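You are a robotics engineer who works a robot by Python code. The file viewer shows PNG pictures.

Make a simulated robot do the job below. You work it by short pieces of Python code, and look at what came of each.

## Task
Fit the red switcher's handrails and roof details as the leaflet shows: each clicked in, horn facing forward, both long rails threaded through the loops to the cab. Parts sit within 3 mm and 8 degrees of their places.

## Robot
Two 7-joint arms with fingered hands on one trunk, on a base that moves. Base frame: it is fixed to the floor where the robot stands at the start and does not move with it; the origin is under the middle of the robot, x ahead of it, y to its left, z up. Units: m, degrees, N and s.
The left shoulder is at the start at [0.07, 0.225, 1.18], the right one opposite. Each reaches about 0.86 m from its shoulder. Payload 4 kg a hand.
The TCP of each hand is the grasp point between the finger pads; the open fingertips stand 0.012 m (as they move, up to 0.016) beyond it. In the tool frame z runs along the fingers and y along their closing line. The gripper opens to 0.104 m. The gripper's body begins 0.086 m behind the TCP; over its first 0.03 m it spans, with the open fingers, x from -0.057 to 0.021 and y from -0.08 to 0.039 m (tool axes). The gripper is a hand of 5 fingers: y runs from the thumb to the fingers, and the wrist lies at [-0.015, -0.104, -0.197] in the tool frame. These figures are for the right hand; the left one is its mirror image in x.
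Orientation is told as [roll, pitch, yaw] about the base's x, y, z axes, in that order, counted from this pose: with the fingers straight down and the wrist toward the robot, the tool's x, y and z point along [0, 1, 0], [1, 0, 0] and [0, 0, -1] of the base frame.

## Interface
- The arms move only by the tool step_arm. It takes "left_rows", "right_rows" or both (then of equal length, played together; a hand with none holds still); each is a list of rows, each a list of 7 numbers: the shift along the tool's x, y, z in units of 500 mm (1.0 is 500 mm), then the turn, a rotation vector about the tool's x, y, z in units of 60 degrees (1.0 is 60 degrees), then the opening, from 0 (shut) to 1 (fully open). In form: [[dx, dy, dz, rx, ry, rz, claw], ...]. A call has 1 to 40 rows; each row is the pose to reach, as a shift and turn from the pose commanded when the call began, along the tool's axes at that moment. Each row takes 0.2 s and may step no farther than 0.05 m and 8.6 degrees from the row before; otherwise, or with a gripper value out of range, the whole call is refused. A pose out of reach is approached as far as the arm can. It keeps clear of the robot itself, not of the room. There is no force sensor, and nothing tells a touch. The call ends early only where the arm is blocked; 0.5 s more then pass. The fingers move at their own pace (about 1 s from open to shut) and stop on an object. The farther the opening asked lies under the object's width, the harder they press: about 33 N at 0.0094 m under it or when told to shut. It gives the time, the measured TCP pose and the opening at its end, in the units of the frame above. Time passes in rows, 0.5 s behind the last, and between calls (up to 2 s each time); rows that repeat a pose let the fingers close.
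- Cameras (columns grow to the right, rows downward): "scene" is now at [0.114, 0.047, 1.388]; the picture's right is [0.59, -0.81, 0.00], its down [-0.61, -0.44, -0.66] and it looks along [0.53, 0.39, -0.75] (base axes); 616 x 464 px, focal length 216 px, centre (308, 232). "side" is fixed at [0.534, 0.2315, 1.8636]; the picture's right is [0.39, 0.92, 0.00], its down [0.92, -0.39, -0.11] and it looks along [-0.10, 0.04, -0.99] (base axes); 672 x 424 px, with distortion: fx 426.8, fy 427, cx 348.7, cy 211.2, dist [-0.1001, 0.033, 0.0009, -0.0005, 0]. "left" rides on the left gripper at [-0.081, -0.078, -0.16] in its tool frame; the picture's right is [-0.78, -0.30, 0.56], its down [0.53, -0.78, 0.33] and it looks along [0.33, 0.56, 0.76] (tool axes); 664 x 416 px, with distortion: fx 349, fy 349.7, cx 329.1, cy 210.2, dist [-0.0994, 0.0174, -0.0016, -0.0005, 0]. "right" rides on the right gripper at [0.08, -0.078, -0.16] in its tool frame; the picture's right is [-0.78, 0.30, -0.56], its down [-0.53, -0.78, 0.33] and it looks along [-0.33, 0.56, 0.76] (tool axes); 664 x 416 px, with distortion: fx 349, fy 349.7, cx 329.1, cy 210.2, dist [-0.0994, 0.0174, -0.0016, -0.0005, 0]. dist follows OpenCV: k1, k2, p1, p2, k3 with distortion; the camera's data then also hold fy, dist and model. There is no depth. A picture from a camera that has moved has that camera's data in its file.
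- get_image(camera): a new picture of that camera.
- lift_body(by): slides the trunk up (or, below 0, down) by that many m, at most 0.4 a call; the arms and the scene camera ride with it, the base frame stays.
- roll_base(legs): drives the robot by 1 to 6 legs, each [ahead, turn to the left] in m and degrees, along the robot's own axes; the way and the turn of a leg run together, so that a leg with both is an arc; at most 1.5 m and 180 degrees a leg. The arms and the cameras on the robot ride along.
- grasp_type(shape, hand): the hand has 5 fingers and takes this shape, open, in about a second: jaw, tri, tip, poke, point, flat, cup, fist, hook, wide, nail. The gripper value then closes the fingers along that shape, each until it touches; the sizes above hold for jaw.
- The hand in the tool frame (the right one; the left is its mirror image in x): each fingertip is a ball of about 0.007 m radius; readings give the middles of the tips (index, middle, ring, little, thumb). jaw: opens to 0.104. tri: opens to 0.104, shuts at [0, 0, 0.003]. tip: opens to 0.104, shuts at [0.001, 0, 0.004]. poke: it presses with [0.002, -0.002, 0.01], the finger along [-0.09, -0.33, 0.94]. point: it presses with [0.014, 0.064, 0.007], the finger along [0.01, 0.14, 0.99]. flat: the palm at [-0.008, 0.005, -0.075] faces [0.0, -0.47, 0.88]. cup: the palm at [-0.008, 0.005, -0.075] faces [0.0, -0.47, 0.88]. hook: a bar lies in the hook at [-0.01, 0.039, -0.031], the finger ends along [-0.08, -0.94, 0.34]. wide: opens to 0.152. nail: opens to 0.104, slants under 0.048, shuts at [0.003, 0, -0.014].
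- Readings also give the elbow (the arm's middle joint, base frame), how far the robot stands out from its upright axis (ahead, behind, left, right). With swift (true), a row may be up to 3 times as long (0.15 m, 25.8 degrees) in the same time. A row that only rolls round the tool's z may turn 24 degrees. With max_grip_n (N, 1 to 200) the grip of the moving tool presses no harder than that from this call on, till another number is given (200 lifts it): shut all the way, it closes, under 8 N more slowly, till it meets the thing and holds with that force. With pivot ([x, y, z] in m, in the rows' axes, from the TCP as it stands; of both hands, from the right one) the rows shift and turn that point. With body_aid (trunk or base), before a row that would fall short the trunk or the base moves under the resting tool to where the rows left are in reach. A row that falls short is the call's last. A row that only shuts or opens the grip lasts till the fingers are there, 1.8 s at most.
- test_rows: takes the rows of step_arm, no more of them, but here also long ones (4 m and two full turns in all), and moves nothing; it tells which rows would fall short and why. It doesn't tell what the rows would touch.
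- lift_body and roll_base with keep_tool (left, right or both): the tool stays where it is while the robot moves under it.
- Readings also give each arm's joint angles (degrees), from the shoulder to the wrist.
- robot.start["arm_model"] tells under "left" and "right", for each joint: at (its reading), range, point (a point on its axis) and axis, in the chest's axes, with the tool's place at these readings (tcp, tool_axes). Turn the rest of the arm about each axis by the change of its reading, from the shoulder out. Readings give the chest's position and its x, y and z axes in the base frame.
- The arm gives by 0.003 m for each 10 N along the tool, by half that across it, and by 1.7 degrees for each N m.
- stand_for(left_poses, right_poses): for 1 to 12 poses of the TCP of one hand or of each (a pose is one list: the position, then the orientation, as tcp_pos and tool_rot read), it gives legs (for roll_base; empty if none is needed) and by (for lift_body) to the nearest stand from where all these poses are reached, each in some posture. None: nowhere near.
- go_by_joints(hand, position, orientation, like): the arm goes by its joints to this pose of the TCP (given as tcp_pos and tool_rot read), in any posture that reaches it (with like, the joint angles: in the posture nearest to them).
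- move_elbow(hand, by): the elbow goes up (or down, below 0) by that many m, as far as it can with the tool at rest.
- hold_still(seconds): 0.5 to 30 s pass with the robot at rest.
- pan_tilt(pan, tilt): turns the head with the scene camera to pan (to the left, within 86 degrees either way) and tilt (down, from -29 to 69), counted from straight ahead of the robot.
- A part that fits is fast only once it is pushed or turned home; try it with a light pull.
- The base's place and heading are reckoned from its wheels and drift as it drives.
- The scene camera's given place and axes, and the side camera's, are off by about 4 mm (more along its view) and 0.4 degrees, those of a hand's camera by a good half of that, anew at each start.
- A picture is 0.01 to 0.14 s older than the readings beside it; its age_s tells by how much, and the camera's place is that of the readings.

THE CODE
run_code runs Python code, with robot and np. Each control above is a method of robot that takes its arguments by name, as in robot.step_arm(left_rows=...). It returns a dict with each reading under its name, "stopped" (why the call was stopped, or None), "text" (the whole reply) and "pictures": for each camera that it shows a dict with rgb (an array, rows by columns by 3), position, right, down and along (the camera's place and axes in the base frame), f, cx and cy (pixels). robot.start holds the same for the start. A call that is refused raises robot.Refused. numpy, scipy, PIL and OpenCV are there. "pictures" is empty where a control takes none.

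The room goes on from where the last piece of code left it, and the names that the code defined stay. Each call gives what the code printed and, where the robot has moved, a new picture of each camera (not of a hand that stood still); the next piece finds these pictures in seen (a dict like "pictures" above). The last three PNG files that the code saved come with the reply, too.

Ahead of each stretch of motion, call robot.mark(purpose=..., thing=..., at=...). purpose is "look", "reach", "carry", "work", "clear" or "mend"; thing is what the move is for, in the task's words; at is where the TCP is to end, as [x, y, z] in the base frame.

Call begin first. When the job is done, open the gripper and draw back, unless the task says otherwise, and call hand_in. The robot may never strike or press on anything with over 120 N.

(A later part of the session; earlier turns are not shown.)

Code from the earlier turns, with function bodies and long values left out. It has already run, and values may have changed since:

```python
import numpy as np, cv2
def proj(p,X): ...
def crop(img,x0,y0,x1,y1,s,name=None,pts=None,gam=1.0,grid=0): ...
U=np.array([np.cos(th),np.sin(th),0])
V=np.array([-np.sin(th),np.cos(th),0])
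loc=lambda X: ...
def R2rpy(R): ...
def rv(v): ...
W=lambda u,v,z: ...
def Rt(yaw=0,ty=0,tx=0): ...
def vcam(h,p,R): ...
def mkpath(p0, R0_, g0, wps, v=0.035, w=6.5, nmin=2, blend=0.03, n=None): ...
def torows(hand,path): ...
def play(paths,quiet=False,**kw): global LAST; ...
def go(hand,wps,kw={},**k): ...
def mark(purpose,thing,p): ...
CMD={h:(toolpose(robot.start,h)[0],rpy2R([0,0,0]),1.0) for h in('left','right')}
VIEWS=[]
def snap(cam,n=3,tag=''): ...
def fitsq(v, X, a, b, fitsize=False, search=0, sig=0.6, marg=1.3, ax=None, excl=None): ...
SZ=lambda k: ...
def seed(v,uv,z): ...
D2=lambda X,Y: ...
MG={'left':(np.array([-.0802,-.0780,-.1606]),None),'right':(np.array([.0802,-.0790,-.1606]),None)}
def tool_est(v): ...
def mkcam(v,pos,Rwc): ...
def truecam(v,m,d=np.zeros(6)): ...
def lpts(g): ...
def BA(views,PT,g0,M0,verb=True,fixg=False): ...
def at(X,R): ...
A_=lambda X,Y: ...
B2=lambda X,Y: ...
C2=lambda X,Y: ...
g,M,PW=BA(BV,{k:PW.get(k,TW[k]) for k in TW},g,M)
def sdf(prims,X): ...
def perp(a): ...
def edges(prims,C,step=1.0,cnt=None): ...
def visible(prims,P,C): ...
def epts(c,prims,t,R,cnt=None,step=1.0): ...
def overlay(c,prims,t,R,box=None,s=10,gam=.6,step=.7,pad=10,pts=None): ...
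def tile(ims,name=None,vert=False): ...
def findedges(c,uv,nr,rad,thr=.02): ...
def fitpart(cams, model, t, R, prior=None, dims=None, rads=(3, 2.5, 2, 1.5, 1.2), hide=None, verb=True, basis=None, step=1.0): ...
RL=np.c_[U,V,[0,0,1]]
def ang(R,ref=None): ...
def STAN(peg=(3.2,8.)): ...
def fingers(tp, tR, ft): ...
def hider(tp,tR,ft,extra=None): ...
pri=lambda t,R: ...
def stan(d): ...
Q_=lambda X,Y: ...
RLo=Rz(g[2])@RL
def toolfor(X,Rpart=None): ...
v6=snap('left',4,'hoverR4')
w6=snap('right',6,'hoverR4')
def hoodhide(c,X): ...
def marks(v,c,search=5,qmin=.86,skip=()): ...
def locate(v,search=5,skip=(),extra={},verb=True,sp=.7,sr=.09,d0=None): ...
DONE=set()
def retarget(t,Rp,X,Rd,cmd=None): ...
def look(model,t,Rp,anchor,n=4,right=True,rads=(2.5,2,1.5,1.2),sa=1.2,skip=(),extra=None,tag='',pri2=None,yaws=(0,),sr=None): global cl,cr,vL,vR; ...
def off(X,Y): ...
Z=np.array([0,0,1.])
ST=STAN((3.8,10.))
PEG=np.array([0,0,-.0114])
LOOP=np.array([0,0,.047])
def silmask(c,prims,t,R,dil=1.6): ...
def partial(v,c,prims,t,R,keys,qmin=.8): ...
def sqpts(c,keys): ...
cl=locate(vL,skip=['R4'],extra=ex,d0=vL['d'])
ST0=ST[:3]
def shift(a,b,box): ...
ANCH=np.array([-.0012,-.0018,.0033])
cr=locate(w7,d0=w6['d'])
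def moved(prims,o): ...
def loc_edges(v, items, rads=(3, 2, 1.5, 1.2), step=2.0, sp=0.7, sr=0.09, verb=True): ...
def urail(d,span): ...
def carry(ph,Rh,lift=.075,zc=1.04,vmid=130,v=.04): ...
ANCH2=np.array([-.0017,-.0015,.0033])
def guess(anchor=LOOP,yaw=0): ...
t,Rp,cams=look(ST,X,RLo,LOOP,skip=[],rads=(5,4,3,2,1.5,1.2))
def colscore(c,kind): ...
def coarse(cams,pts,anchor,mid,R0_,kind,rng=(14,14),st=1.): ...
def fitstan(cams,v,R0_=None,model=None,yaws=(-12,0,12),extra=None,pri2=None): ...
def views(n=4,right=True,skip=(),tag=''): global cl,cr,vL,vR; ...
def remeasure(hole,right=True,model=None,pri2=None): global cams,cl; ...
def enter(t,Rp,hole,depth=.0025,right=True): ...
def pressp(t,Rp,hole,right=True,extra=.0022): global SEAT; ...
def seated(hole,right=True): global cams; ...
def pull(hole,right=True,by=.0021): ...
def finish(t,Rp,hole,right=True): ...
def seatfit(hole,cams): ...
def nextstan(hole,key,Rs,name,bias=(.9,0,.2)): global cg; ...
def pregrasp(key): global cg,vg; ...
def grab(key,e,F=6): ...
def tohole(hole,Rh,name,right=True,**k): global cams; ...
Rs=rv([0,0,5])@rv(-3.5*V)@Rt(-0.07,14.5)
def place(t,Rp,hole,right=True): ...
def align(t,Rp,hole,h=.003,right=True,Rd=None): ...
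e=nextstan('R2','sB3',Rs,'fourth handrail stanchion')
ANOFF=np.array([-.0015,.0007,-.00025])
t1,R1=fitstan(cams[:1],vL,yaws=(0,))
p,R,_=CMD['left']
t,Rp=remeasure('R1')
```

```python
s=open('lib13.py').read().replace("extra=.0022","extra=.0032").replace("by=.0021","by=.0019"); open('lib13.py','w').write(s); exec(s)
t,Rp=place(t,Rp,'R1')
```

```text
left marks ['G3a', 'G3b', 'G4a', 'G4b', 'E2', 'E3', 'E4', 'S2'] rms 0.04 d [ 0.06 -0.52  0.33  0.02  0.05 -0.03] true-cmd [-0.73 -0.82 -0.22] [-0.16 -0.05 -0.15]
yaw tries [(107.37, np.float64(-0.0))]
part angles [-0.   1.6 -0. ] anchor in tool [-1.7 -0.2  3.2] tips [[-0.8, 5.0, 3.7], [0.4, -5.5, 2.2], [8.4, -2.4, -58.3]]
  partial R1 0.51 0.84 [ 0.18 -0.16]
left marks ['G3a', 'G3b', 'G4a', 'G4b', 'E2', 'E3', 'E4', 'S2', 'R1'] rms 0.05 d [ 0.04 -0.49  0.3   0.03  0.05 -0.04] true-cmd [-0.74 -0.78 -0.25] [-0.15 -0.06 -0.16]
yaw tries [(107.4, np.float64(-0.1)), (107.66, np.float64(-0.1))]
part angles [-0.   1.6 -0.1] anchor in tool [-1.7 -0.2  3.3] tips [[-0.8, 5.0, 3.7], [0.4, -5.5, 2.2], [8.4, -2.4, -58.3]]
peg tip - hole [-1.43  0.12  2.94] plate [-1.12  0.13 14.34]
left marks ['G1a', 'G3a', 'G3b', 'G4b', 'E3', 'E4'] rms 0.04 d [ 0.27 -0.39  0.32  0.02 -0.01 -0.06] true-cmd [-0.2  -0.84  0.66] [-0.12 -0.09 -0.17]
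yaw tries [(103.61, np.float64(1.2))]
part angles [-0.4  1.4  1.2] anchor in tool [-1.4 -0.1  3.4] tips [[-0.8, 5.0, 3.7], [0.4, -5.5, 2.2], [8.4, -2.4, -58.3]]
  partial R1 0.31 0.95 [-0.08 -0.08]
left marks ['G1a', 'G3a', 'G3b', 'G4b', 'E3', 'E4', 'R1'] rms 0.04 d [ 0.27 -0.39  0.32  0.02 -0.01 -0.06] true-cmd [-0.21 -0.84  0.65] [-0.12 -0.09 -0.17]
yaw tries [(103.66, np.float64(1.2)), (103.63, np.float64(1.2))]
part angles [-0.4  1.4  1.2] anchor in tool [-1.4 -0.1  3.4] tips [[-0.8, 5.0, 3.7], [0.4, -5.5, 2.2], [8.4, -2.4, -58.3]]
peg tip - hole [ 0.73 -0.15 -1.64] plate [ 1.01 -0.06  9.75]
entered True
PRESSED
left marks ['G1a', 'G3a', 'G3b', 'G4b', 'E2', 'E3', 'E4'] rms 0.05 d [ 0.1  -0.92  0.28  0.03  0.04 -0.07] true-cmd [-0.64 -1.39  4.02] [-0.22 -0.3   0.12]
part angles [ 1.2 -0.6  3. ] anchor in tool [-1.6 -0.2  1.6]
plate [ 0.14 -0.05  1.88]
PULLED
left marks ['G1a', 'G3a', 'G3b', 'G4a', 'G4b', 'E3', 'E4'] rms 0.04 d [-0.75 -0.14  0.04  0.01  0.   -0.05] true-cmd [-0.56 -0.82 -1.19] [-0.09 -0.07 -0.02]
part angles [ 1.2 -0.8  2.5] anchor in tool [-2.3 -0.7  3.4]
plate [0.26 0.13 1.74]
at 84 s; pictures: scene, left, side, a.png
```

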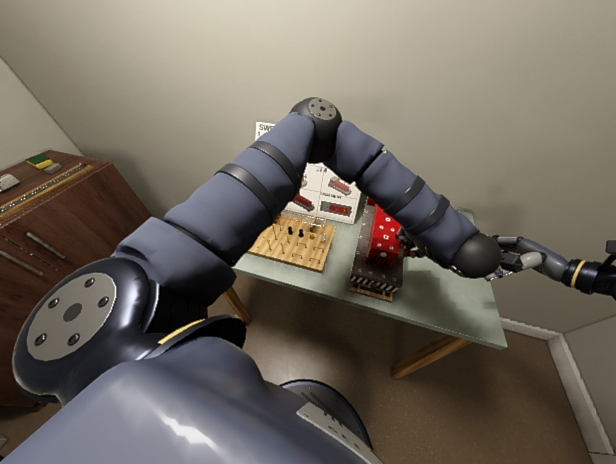

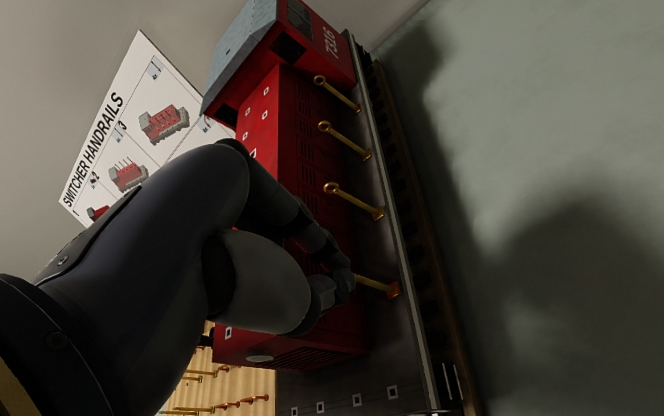

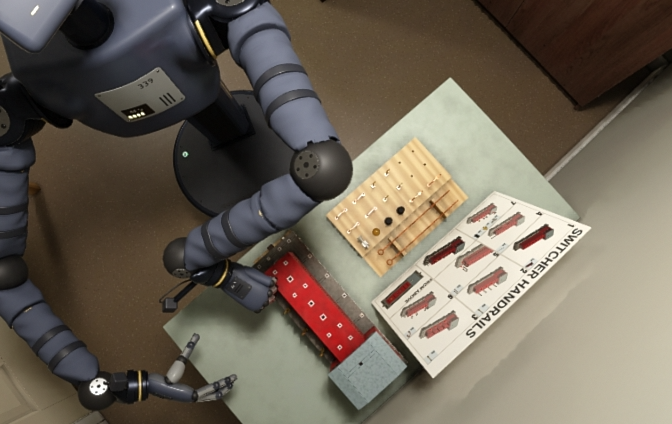

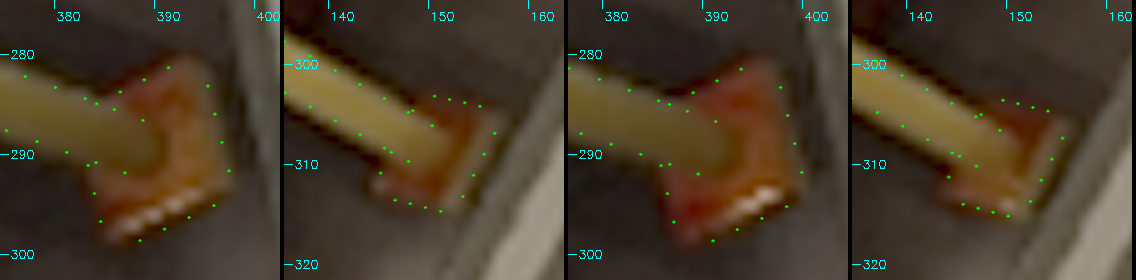

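```python
p,R,_=CMD['left']; play({'left':[(p+Z*.001,R,0.)]},quiet=True); t,Rp,ims=seated('R1')
def toolgrid(cview,ct,xs=-2,ys=range(-80,61,10),zs=range(-120,21,10),box=None,s=4):
    im=crop(cview['f32'],*box,s,gam=.55)
    for y in ys:
        for z in zs:
            u,v=proj(cview,ct['tp']+ct['tR']@np.array([xs,y,z])/1000)[0]; X=int((u-box[0]+.5)*s); Y=int((v-box[1]+.5)*s)
            cv2.circle(im,(X,Y),2,(0,255,0) if y and z else (255,0,255),-1)
            if y%20==0 and z%40==0: cv2.putText(im,'%d,%d'%(y,z),(X+3,Y-3),0,.4,(255,255,0),1)
    return im
vv=[v for v in VIEWS if v['tag']=='hoverR4']
tile([toolgrid(w6['c'],v6['c'],box=(70,0,240,130),s=7)],'a.png'); tile(ims,'b.png');
```

```text
left marks ['G1a', 'G3a', 'G3b', 'G4a', 'G4b', 'E3', 'E4'] rms 0.05 d [-0.34 -0.3  -0.25 -0.01  0.01 -0.03] true-cmd [-0.06 -0.64 -1.73] [-0.12 -0.01 -0.03]
part angles [ 1.  -0.6  3.9] anchor in tool [-2.3 -1.1  3.8]
plate [0.29 0.14 1.76]
at 85 s; pictures: scene, side, a.png, b.png
```

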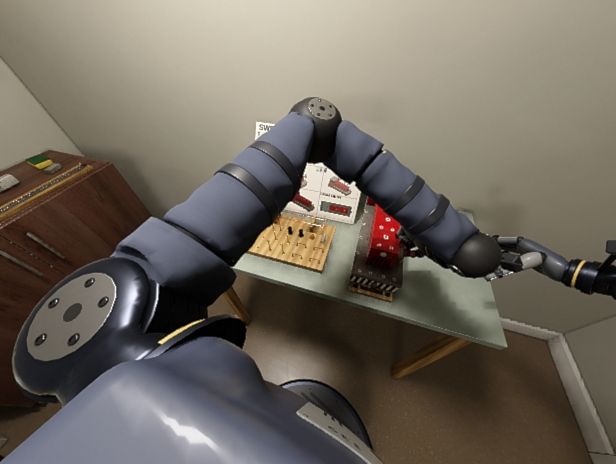

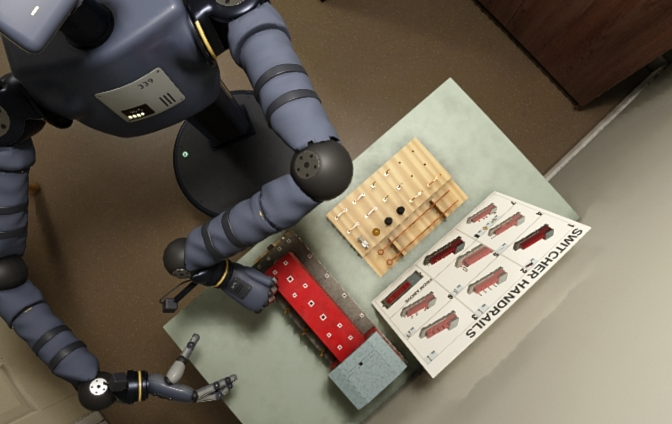

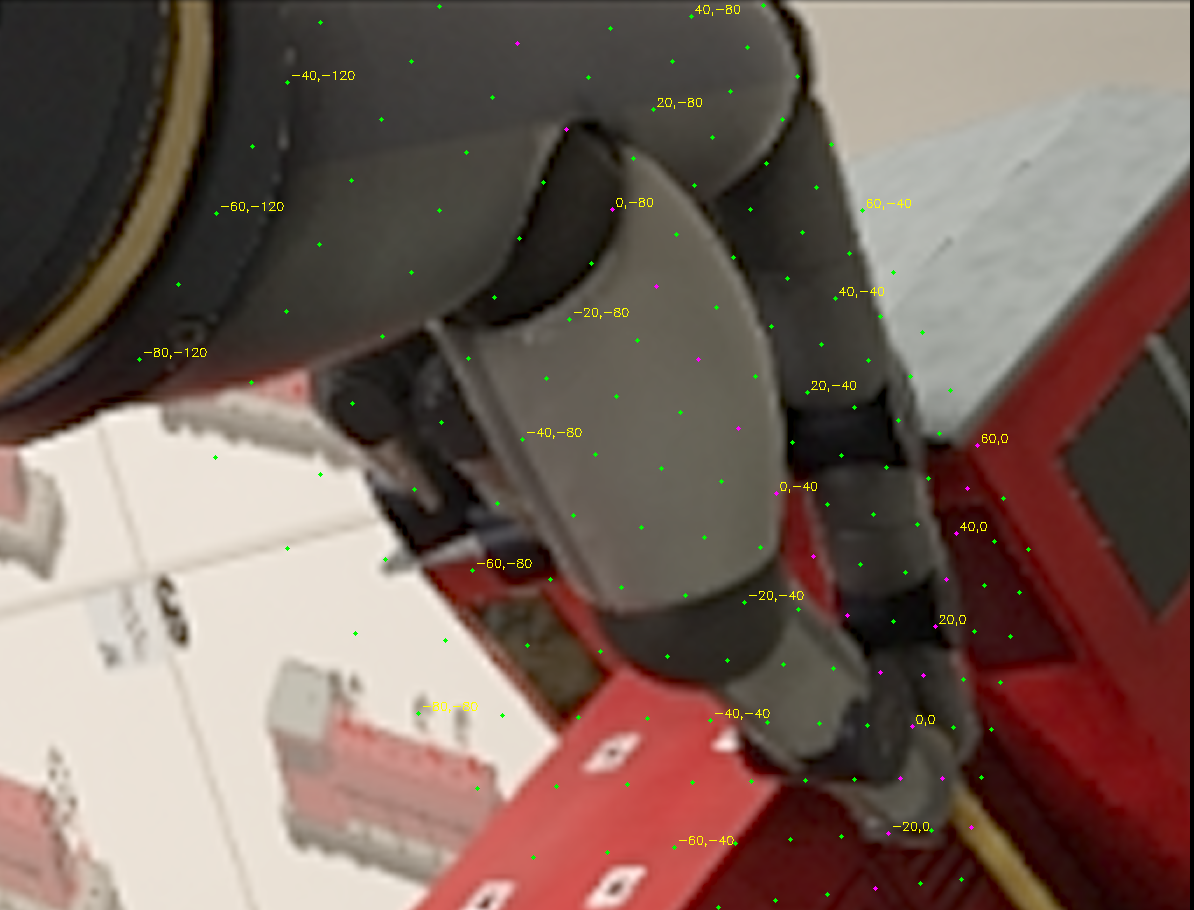

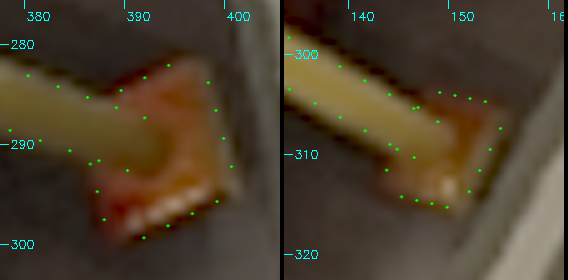

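```python
print((cl['tR'].T@(cr['position']-cl['tp'])*1000).round(0))
tile([toolgrid(cr,cl,box=(0,130,130,330),s=6)],'a.png');
```

```text
[-223.  -46. -217.]
at 85 s; pictures: a.png
```

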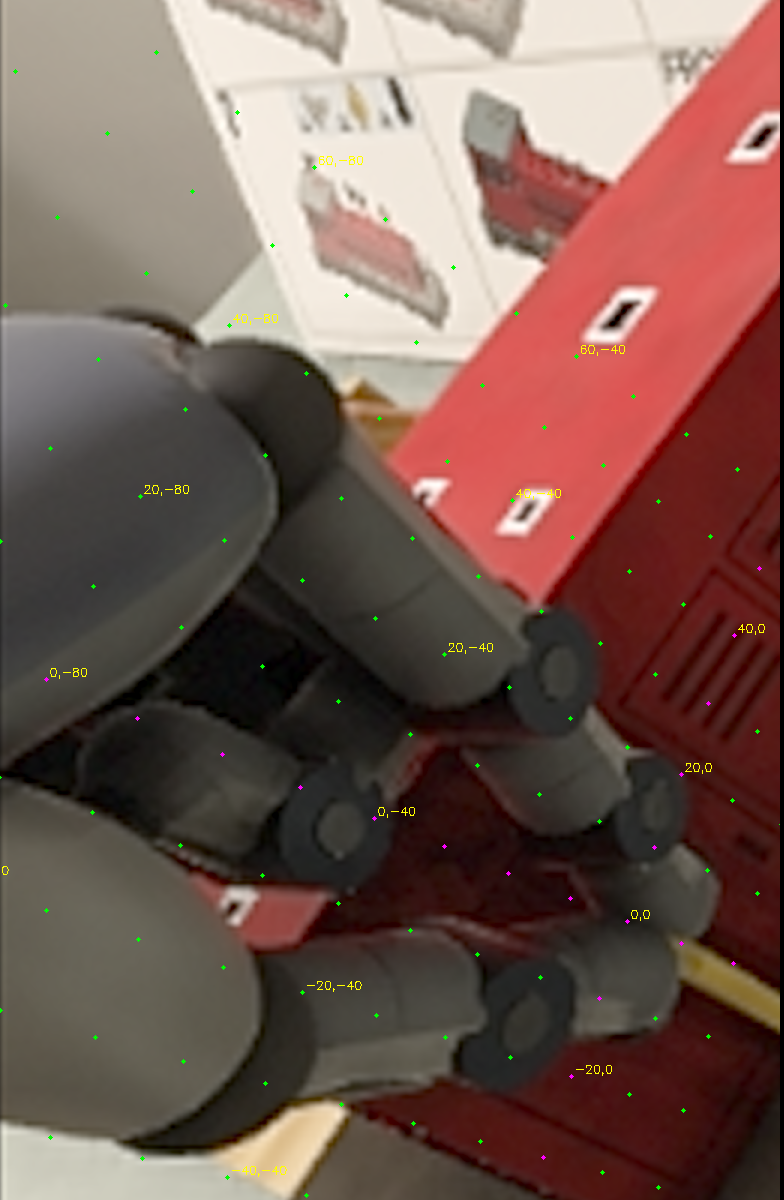

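```python
for ty in(-3,-6,-9):
    RsL=rv([0,0,5])@rv(-4*V)@Rt(-0.07,ty); X=PW['L3']-PEG+Z*.003; ph=X+LOOP-RsL@ANCH2
    c=mkcam(vL,ph+RsL@(MG['left'][0]+M['left'][:3]/1000),rv(M['left'][3:])@MG['left'][1]@RsL.T)
    print(ty,'plate px',proj(c,X).round(0),'peg',proj(c,X+PEG).round(0),'hole',proj(c,PW['L3']).round(0),[hoodhide(c,PW['L3']-V*d/1000) for d in(0,4,8)])
RsL=rv([0,0,5])@rv(-4*V)@Rt(-0.07,-5)
for key,hole in(('sA2','L4'),('sA1','L1')):
    pg=PW[key]+LOOP-RsL@ANCH; ph=PW[hole]+LOOP+Z*.002-RsL@ANCH2
    path=mkpath(*CMD['left'],[(CMD['left'][0]+Z*.06,CMD['left'][1],.1),(W(60,200,995),RsL,.14),(pg,RsL,.14),(pg+Z*.08,RsL,0),(ph+Z*.06,RsL,0),(ph,RsL,0)],v=.045)
    print(len(path),robot.test_rows(left_rows=torows('left',path))['text'][:200])
```

```text
-3 plate px [[377. 293.]] peg [[384. 297.]] hole [[386. 298.]] [np.False_, np.True_, np.True_]
-6 plate px [[374. 295.]] peg [[381. 299.]] hole [[382. 300.]] [np.False_, np.False_, np.True_]
-9 plate px [[371. 297.]] peg [[377. 301.]] hole [[378. 302.]] [np.False_, np.False_, np.False_]
29 every row is in reach
left fingertips at the last pose, as now bent (base frame): [[0.669, 0.214, 0.928], [0.653, 0.225, 0.989], [0.645, 0.239, 0.994], [0.638, 0.25, 0.998], [0.659, 0.21, 0.929]]
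25 every row is in reach
left fingertips at the last pose, as now bent (base frame): [[0.499, 0.156, 0.928], [0.483, 0.167, 0.989], [0.474, 0.181, 0.994], [0.468, 0.192, 0.998], [0.488, 0.153, 0.929]]
at 85 s; pictures: scene, side
```

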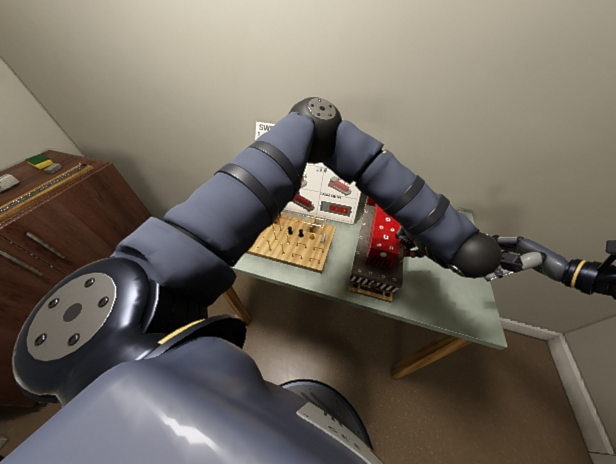

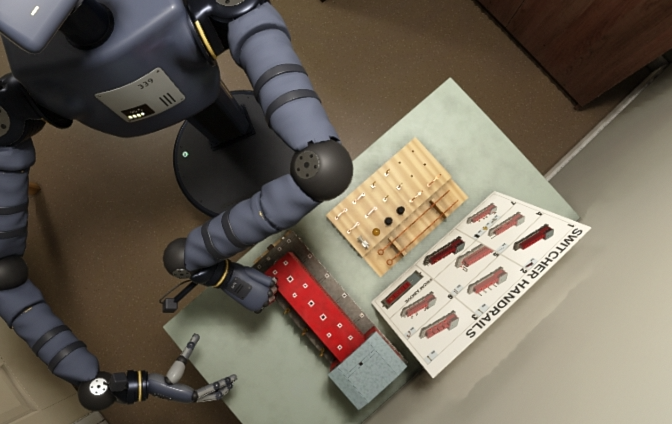

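```python
RsL=rv([0,0,5])@rv(-5*V)@Rt(-0.07,-7)
e=nextstan('R1','sA2',RsL,'fifth handrail stanchion')
if np.linalg.norm(e)<.002 and grab('sA2',e):
    t,Rp=tohole('L4',rv([0,0,1])@rv(-1*V)@RsL,'fifth stanchion to the rear left-hand hole',right=False,zc=.995,vmid=200)
```

```text
left t 90.5 uvz [ 33.8 332.7 872.8] err [ 0.1 -0.5  0.4] [ 0.19  0.02 -0.16] w 0.0111 q [97, 104, -126, 136, 24, -51, 84]
edges 527 rms 0.63 d [-0.39 -0.47  0.12 -0.04 -0.03  0.05] true-cmd [-0.82 -1.19  0.18]
loop - anchor [-0.07  1.19 -0.38]
tips [[-2.2, 3.9, 4.0], [-0.1, -8.4, 1.4]] apart 12.7
left t 95.6 uvz [243.1  62.7 948.6] err [0.7 0.5 0.8] [-0.12 -0.02 -0.1 ] w 0.0 q [96, 40, -106, 93, 49, -66, 93]
left marks ['L3', 'G3a', 'G3b', 'L4', 'G4a', 'G4b', 'S2'] rms 0.08 d [ 0.61 -1.    0.14 -0.01  0.15  0.02] true-cmd [ 0.05 -0.86  0.1 ] [-0.07  0.06 -0.06]
yaw tries [(46.1, np.float64(-4.1)), (46.07, np.float64(-4.1)), (46.15, np.float64(-4.0))]
part angles [ 1.7 -4.8 -4. ] anchor in tool [-2.1 -2.4  3.8] tips [[-2.2, 3.9, 4.0], [-0.1, -7.8, 3.4], [8.2, -2.3, -59.0]]
peg tip - hole [4.24 0.24 6.81]
at 96 s; pictures: scene, left, side, b.png, a.png
```

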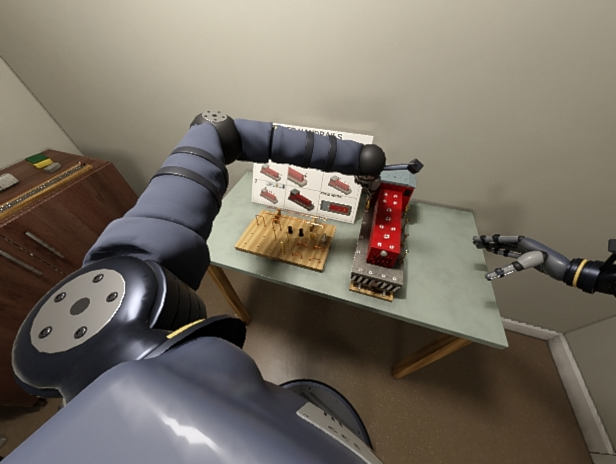

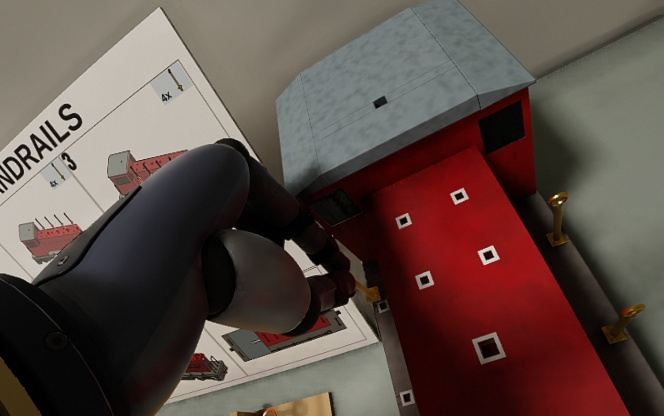

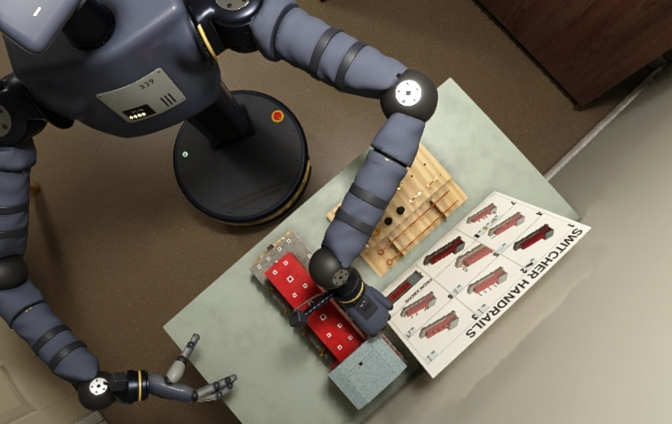

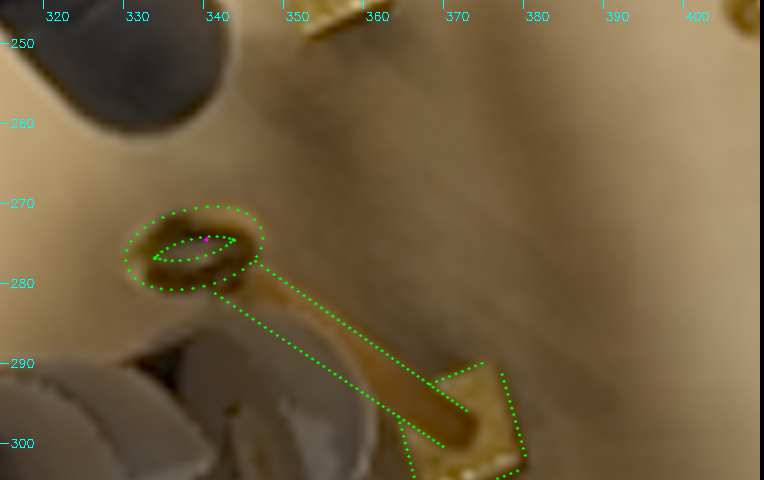

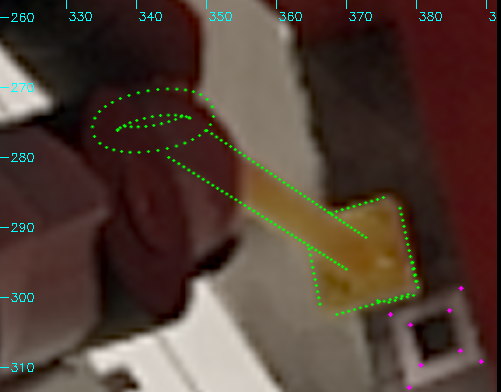

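```python
s=open('lib13.py').read()
s+=r'''
def pressp(t,Rp,hole,right=True,extra=.0032,lean=0):
    global SEAT
    lp=t+Rp@LOOP; p,R,_=CMD['left']
    a=np.clip(ang(Rp,RLo)[2],-6,6); R1=rv([0,0,-a*.6])@R; d=(PW[hole]-lp)*[.9,.9,0]
    dz=(PW[hole]-t)[2]-extra; rows=[]
    for f in(.15,.35,.55,.72,.88,1,1):
        k=min(1,f*1.6); Rk=rv(-lean*min(1,f*2)*V)@R1; rows.append((p+R@ANCH2+d*k+Z*dz*f-Rk@ANCH2,Rk,0.))
    play({'left':rows},quiet=True)
    SEAT=rows[-1][0]+Z*(extra+.002)
    print('PRESSED'); return seated(hole,right)
def finish(t,Rp,hole,right=True,lean=0):
    t,Rp,ok=enter(t,Rp,hole,right=right); print('entered',ok)
    if not ok: return t,Rp
    t,Rp,i1=pressp(t,Rp,hole,right,lean=lean); t,Rp,i2=pull(hole,right,by=.0024); tile(i1+i2,'a.png'); return t,Rp
def place(t,Rp,hole,right=True,Rd=None,lean=0):
    t,Rp=align(t,Rp,hole,right=right,Rd=Rd); e=off(t+Rp@PEG,PW[hole]); a=ang(Rp,RLo if Rd is None else Rd)
    if np.abs(e[:2]).max()<1.8 and np.abs(a[:2]).max()<3 and abs(a[2])<7 and e[2]>.3: t,Rp=finish(t,Rp,hole,right,lean)
    else: print('NOT ALIGNED')
    return t,Rp
'''
open('lib13.py','w').write(s); exec(s)
s=open('lib12.py').read().replace("(t+R@LOOP-mid)*1000/1.0","(t+R@LOOP-mid)*1000/(1.0 if len(cams)>1 else .5)"); open('lib12.py','w').write(s); exec(s)
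t,Rp=fitstan(cams,vL)
t,Rp=align(t,Rp,'L4',right=False,Rd=rv(-2.5*V)@RLo)
```

```text
yaw tries [(44.66, np.float64(-4.1)), (44.71, np.float64(-4.0)), (44.66, np.float64(-4.0))]
part angles [ 1.5 -4.3 -4. ] anchor in tool [-2.  -2.   3.5] tips [[-2.2, 3.9, 4.0], [-0.1, -7.8, 3.4], [8.2, -2.3, -59.0]]
left marks ['L3', 'G3a', 'G3b', 'G4a', 'G4b', 'S2'] rms 0.08 d [ 0.16 -1.61  0.35 -0.01  0.13 -0.  ] true-cmd [-0.39 -1.59 -0.13] [-0.18  0.2   0.01]
yaw tries [(44.57, np.float64(0.9))]
part angles [ 0.2 -2.4  0.9] anchor in tool [-2.2 -2.   3.7] tips [[-2.2, 3.9, 4.0], [-0.1, -7.8, 3.4], [8.2, -2.3, -59.0]]
yaw tries [(43.75, np.float64(1.0)), (43.93, np.float64(0.8))]
part angles [ 0.2 -2.4  0.8] anchor in tool [-2.2 -2.   3.7] tips [[-2.2, 3.9, 4.0], [-0.1, -7.8, 3.4], [8.2, -2.3, -59.0]]
peg tip - hole [-0.06 -0.71  2.66] plate [-0.53 -0.75 14.05]
at 97 s; pictures: scene, left, side, a.png
```

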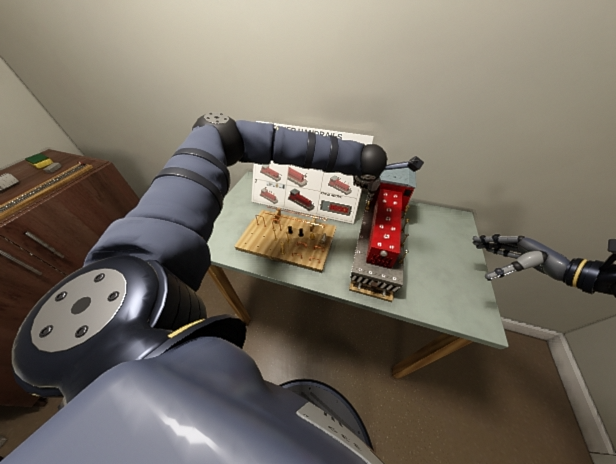

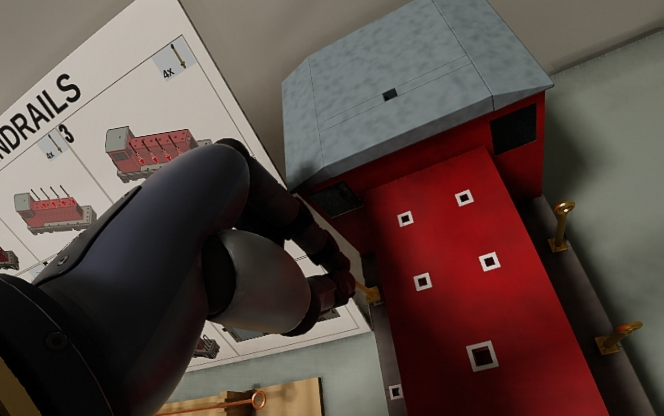

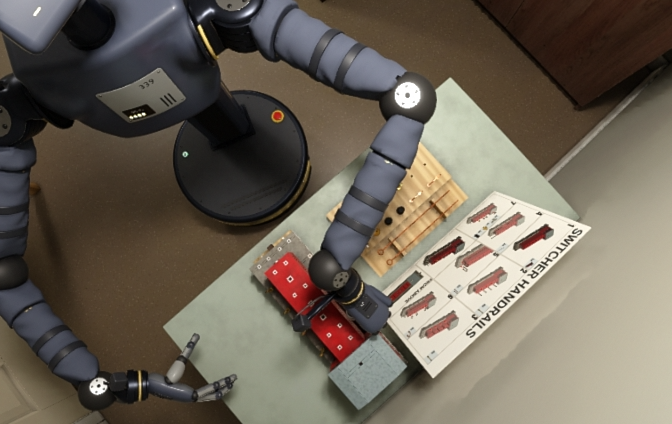

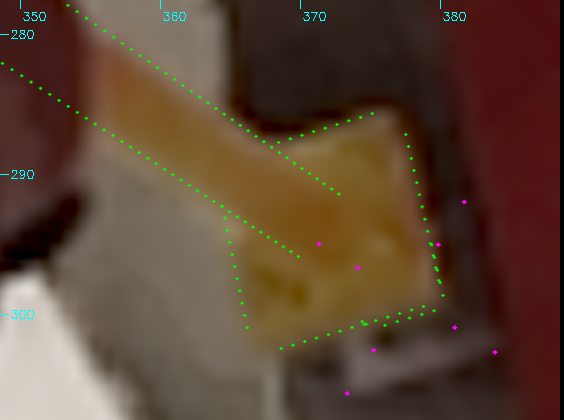

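```python
t,Rp,ok=enter(t,Rp,'L4',depth=.003,right=False); print(ok,R2rpy(CMD['left'][1]).round(1),(RL.T@CMD['left'][1][:,2]).round(3))
```

```text
left marks ['L3', 'G3a', 'G3b', 'G4a', 'G4b', 'S2'] rms 0.08 d [ 0.03 -1.24 -0.24 -0.05  0.12  0.03] true-cmd [-0.01 -0.93 -0.38] [-0.15  0.22 -0.01]
yaw tries [(37.1, np.float64(2.6))]
part angles [ 0.4 -3.   2.6] anchor in tool [-2.9 -2.6  3.4] tips [[-2.1, 2.7, 3.9], [-1.0, -9.3, 3.3], [7.5, -2.8, -57.5]]
yaw tries [(37.01, np.float64(2.2)), (37.09, np.float64(2.7))]
part angles [ 0.4 -3.   2.7] anchor in tool [-2.9 -2.6  3.4] tips [[-2.1, 2.7, 3.9], [-1.0, -9.3, 3.3], [7.5, -2.8, -57.5]]
peg tip - hole [ 0.46  0.2  -2.92] plate [-0.14  0.1   8.46]
True [-8.4 -4.  28.8] [ 0.093 -0.132 -0.987]
at 98 s; pictures: scene, left, side, a.png
```

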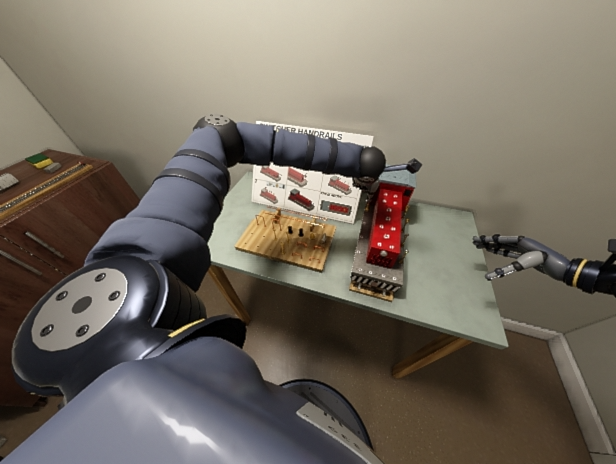

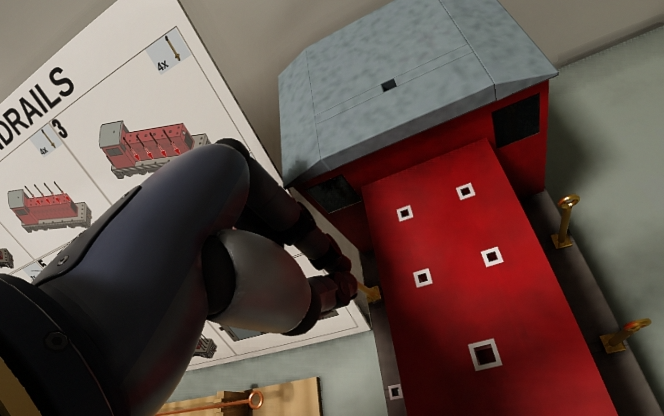

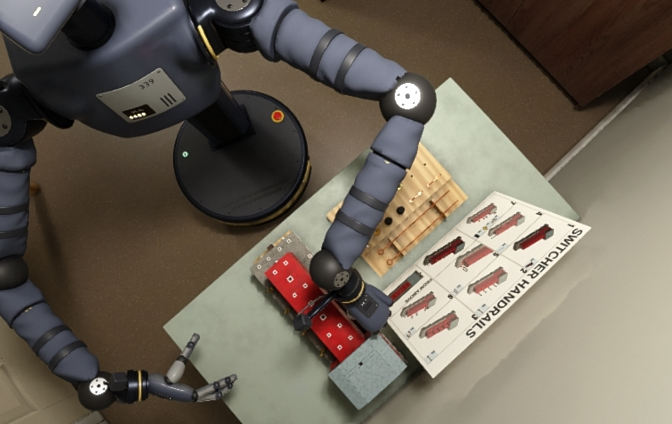

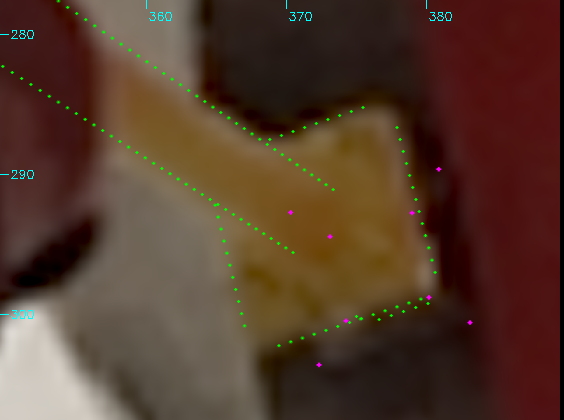

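```python
t,Rp,i1=pressp(t,Rp,'L4',False,lean=5); t,Rp,i2=pull('L4',False,by=.0024); tile(i1+i2,'a.png');
```

```text
PRESSED
left marks ['G3a', 'G3b', 'G4a', 'G4b', 'S2'] rms 0.06 d [ 0.6  -0.75 -0.09  0.01  0.01 -0.02] true-cmd [-0.92 -2.    3.65] [-0.25 -0.2  -0.09]
part angles [-3.   4.1  0.1] anchor in tool [-0.4  2.8  1.8]
plate [ 0.11 -0.11  2.87]
PULLED
left marks ['G3a', 'G3b', 'G4a', 'G4b', 'S2'] rms 0.06 d [ 0.73 -0.71  0.04  0.    0.01 -0.03] true-cmd [-0.46 -1.7  -2.16] [ 0.02  0.1  -0.  ]
part angles [-3.8  4.8 -0.1] anchor in tool [0.1 2.7 3.5]
plate [ 0.12 -0.11  3.02]
at 101 s; pictures: scene, left, side, a.png
```

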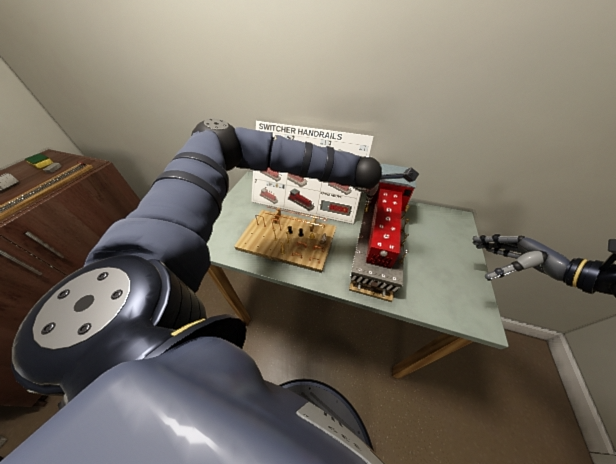

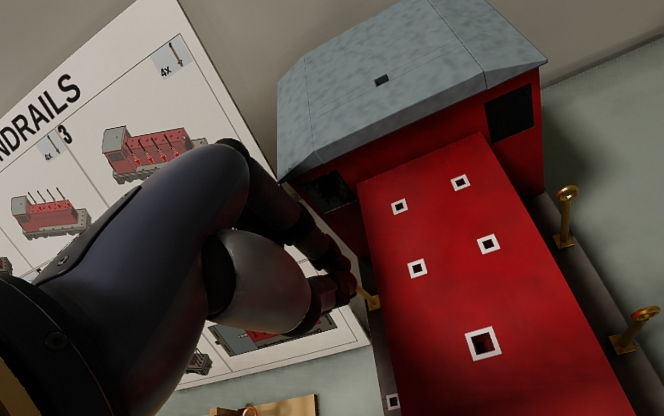

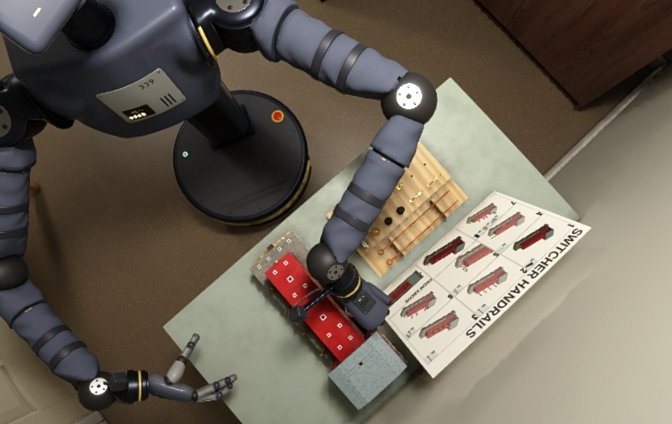

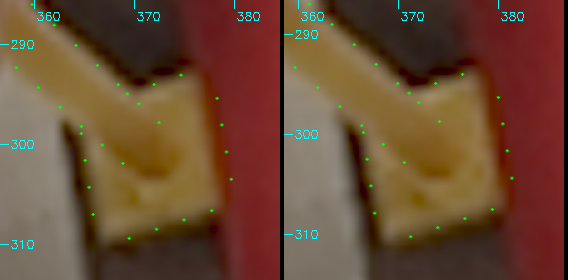

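```python
for v in VIEWS:
    if v['cam']=='left' and 'c' in v and loc(v['c']['tp'])[2]<.936 and loc(v['c']['tp'])[1]<.1:
        c=v['c']; print(v['read']['time_s'],'pinch',(loc(c['tp']+c['tR']@ANCH2)*1000).round(1),'true-cmd',off(c['tp'],v['cmd']['left'][0]))
ft=np.array(vL['read']['left_fingertips']); print(ft[[0,4]]*1000)
tile([overlay(cl,ST0,PW['L4']+Z*.0018,RLo,s=18,box=(345,275,390,318),step=1.5)],'a.png');
```

```text
23.9 pinch [241.2 -57.7 928.1] true-cmd [-0.92 -1.38  1.46]
24.6 pinch [241.5 -57.5 927.2] true-cmd [-0.64 -1.44  2.63]
25.5 pinch [241.3 -57.6 928.8] true-cmd [-0.85 -1.53 -0.79]
26.2 pinch [241.5 -57.4 929.1] true-cmd [-0.13 -0.78 -2.05]
42.3 pinch [181.9 -57.2 926.7] true-cmd [-0.75 -1.55  2.77]
42.9 pinch [181.9 -57.2 928.1] true-cmd [-0.79 -1.57 -2.13]
61.6 pinch [119.4 -58.4 926.7] true-cmd [-1.1  -1.87  2.51]
62.3 pinch [119.6 -57.5 928.5] true-cmd [-0.81 -0.97 -2.03]
78.0 pinch [ 59.9 -57.9 926.9] true-cmd [-1.31 -1.66  2.11]
78.8 pinch [ 59.4 -56.6 930.9] true-cmd [-1.75 -0.27 -0.25]
83.4 pinch [ 59.8 -58.8 926.2] true-cmd [-0.64 -1.39  4.02]
84.2 pinch [ 59.9 -58.2 928.1] true-cmd [-0.56 -0.82 -1.19]
84.8 pinch [ 60.3 -58.  928.5] true-cmd [-0.06 -0.64 -1.73]
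100.2 pinch [241.1  60.2 927. ] true-cmd [-0.92 -2.    3.65]
101.0 pinch [241.6  60.5 928.8] true-cmd [-0.46 -1.7  -2.16]
[[-2.1  2.7  3.9]
 [-1.1 -8.3  3.5]]
at 101 s; pictures: a.png
```

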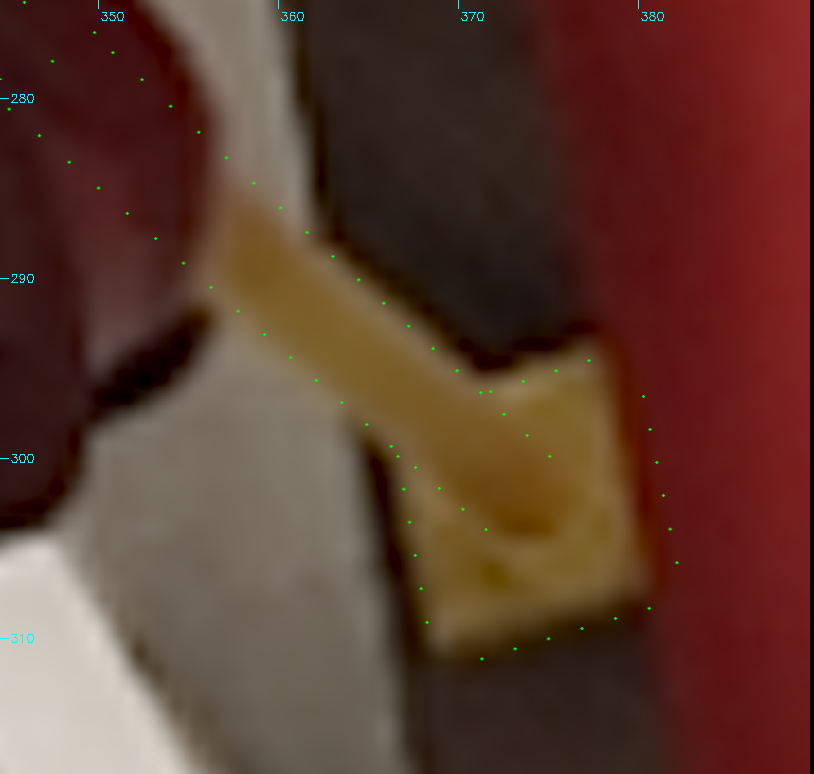

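```python
s=open('lib13.py').read()
s+=r'''
def seatfit(hole,cams):
    c=cams[0]; ft=np.array(vL['read']['left_fingertips']); mid=c['tp']+c['tR']@((ft[0]+ft[4])/2+ANOFF)
    t,R,_=fitpart(cams,ST0,PW[hole]+Z*.0022,RLo,prior=lambda t,R:np.r_[(t-PW[hole])[:2]*1000/.2,ang(R,RLo)/5,(t+R@LOOP-mid)[:2]*1000/.7],hide=hider(c['tp'],c['tR'],ft),rads=(2,1.5,1.2),verb=False)
    print('part angles',ang(R,RLo).round(1),'pinch',(loc(c['tp']+c['tR']@ANCH2)*1000).round(1)); return t,R
def nextL(hole,key,Rs,name,bias=(.8,.9,0)):
    p,R,_=CMD['left']; pn=SEAT; pg=PW[key]+LOOP-Rs@ANCH+RL@np.array(bias)/1000
    mark('clear','fitted stanchion',pn); play({'left':[(pn,R,0.),(pn,R,.09),(pn,R,.09)]},quiet=True); DONE.add(hole)
    path=mkpath(pn,R,.09,[(pn+Z*.022-U*.001,R,.09),(pn+Z*.038-U*.015+V*.03,R,.14),(pg+Z*.045,Rs,.14),(pg,Rs,.14)],v=.04,blend=[.010,.03,.03])
    mark('reach',name,pg); play({'left':path}); return pregrasp(key)
def carryL(ph,Rh,lift=.075):
    p,R,gg=CMD['left']; up=[(p+Z*z/1000,R,0.) for z in(2,6,12)]
    return up+mkpath(*up[-1],[(p+Z*.085,R,0.),(ph+Z*.03+V*.012,Rh,0.),(ph,Rh,0.)],v=.04,blend=[.045,.025])[1:]
def toholeL(hole,Rh,name):
    global cams
    X=PW[hole]-PEG+Z*.007; ph=X+LOOP-Rh@ANCH2+V*.001
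    mark('carry',name,ph); play({'left':carryL(ph,Rh)})
    cams=views(4,False); t,Rp=fitstan(cams,vL); print('peg tip - hole',off(t+Rp@PEG,PW[hole]))
    tile([overlay(c,ST,t,Rp,s=8,pts=sqpts(c,[hole]),pad=12) for c in cams],'a.png'); return t,Rp
'''
open('lib13.py','w').write(s); exec(s)
RsL=rv([0,0,7])@rv(-3*V)@Rt(-0.07,-8)
e=nextL('L4','sB2',RsL,'sixth handrail stanchion')
if np.linalg.norm(e)<.002 and grab('sB2',e):
    t,Rp=toholeL('L3',rv([0,0,1])@RsL,'sixth stanchion to its left-hand hole')
```

```text
left t 105.9 uvz [ 76.9 334.9 872.7] err [-1.6  0.6  0.5] [-0.02  0.1   0.02] w 0.0115 q [90, 97, -115, 128, 33, -49, 84]
edges 382 rms 0.71 d [ 0.53 -0.78  0.22 -0.06 -0.07  0.1 ] true-cmd [-1.71  0.07  0.61]
loop - anchor [ 0.91 -0.95 -0.62]
tips [[-2.2, 2.9, 4.0], [-0.1, -7.5, 3.8]] apart 10.6
left t 110.7 uvz [182.7  62.6 948.1] err [ 0.3 -0.7  0.4] [ 0.01 -0.1   0.12] w 0.0 q [97, 44, -105, 106, 50, -74, 101]
left marks ['L2', 'G2a', 'G2b', 'G3a', 'G3b', 'G4a', 'G4b', 'S1', 'S2'] rms 0.05 d [-0.38 -0.43 -0.14 -0.    0.15 -0.01] true-cmd [-1.08 -1.45  0.06] [0.11 0.07 0.08]
yaw tries [(34.77, np.float64(2.5)), (34.97, np.float64(2.6)), (34.93, np.float64(2.6))]
part angles [ 2.  -2.8  2.6] anchor in tool [-2.3 -1.3  3.1] tips [[-2.5, 4.2, 4.0], [-1.0, -6.6, 2.8], [8.2, -1.9, -59.0]]
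peg tip - hole [2.03 1.07 7.41]
at 111 s; pictures: scene, left, side, b.png, a.png
```

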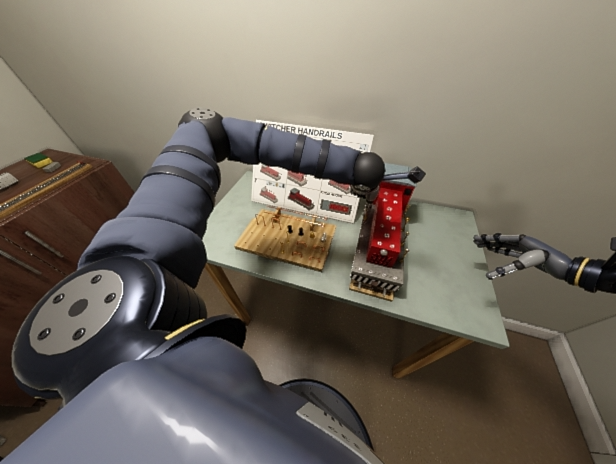

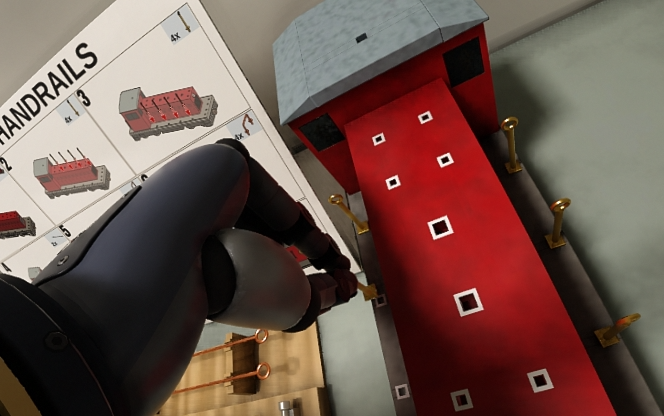

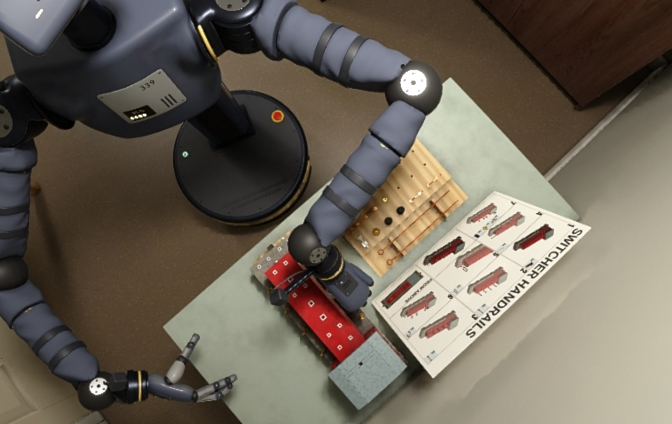

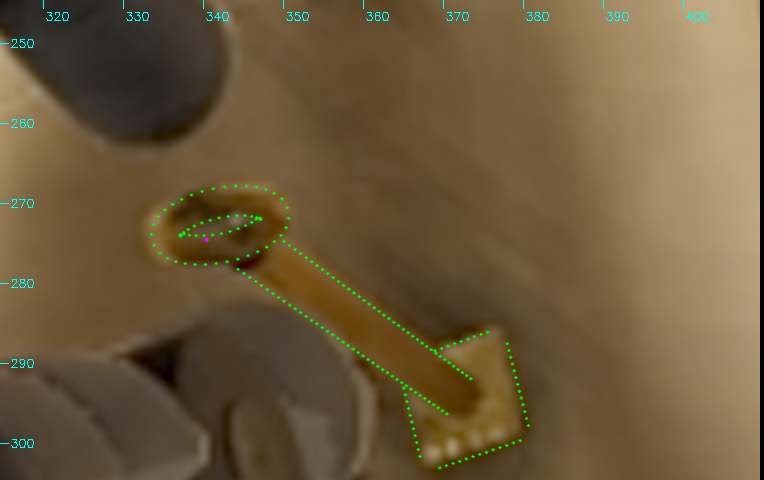

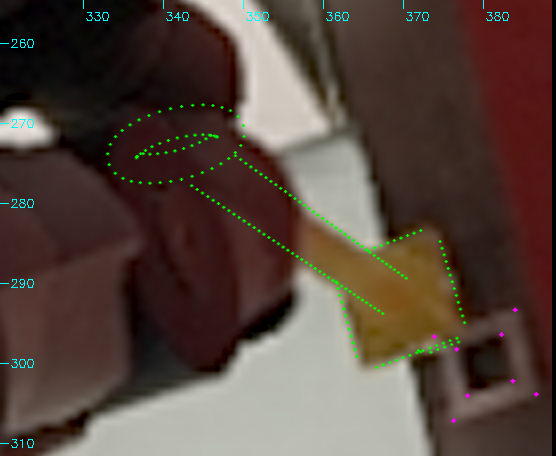

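```python
s=open('lib13.py').read().replace("def enter(t,Rp,hole,depth=.0025","def enter(t,Rp,hole,depth=.003").replace("(e[2]<-1.3 and","(e[2]<-2.0 and"); open('lib13.py','w').write(s); exec(s)
t,Rp=place(t,Rp,'L3',right=False)
```

```text
left marks ['L2', 'G2a', 'G2b', 'G3a', 'G3b', 'G4a', 'G4b', 'S1', 'S2'] rms 0.05 d [ 0.71 -0.7   0.64 -0.04  0.08 -0.01] true-cmd [-0.91 -1.16  0.04] [0.16 0.18 0.02]
yaw tries [(35.6, np.float64(-0.7))]
part angles [ 1.4  0.8 -0.7] anchor in tool [-3.1 -0.9  3.4] tips [[-2.5, 4.2, 4.0], [-1.0, -6.6, 2.8], [8.2, -1.9, -59.0]]
  partial L3 0.49 0.88 [ 0.15 -0.08]
left marks ['L2', 'G2a', 'G2b', 'G3a', 'G3b', 'G4a', 'G4b', 'S1', 'S2', 'L3'] rms 0.06 d [ 0.71 -0.7   0.65 -0.03  0.08 -0.01] true-cmd [-0.91 -1.16  0.05] [0.17 0.18 0.02]
yaw tries [(35.64, np.float64(-0.6)), (35.69, np.float64(-0.6))]
part angles [ 1.4  0.9 -0.6] anchor in tool [-3.1 -0.9  3.4] tips [[-2.5, 4.2, 4.0], [-1.0, -6.6, 2.8], [8.2, -1.9, -59.0]]
peg tip - hole [-0.19  0.89  2.82] plate [-0.02  0.61 14.21]
left marks ['L2', 'G2a', 'G2b', 'G3a', 'G3b', 'G4a', 'G4b', 'S1', 'S2'] rms 0.06 d [-0.1  -1.14 -0.13 -0.04  0.1  -0.01] true-cmd [-1.04 -0.86  0.53] [0.18 0.15 0.04]
yaw tries [(30.98, np.float64(-2.8))]
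part angles [ 0.7 -0.8 -2.8] anchor in tool [-2.7 -1.7  3.3] tips [[-1.9, 3.0, 4.5], [-0.8, -7.8, 2.5], [8.2, -1.9, -59.0]]
yaw tries [(30.98, np.float64(-2.8)), (30.99, np.float64(-2.8))]
part angles [ 0.7 -0.8 -2.8] anchor in tool [-2.7 -1.7  3.3] tips [[-1.9, 3.0, 4.5], [-0.8, -7.8, 2.5], [8.2, -1.9, -59.0]]
peg tip - hole [ 0.71 -0.15 -2.55] plate [ 0.55 -0.28  8.85]
entered True
PRESSED
left marks ['G2a', 'G2b', 'G3a', 'G3b', 'G4a', 'G4b', 'S1', 'S2'] rms 0.06 d [ 0.61 -1.12 -0.06  0.01  0.05 -0.04] true-cmd [-1.05 -1.81  4.76] [-0.02 -0.13 -0.17]
part angles [ 1.1  0.4 -0.2] pinch [181.4  60.1 927.1]
plate [ 0.19 -0.15  2.57]
PULLED
left marks ['G2a', 'G2b', 'G3a', 'G3b', 'G4a', 'G4b', 'S1', 'S2'] rms 0.07 d [ 0.77 -0.86  0.04 -0.    0.07 -0.01] true-cmd [-1.23 -1.86 -1.71] [ 0.21  0.21 -0.13]
part angles [1.3 0.3 0.2] pinch [181.2  60.  928.2]
plate [ 0.18 -0.11  2.4 ]
at 115 s; pictures: scene, left, side, a.png
```

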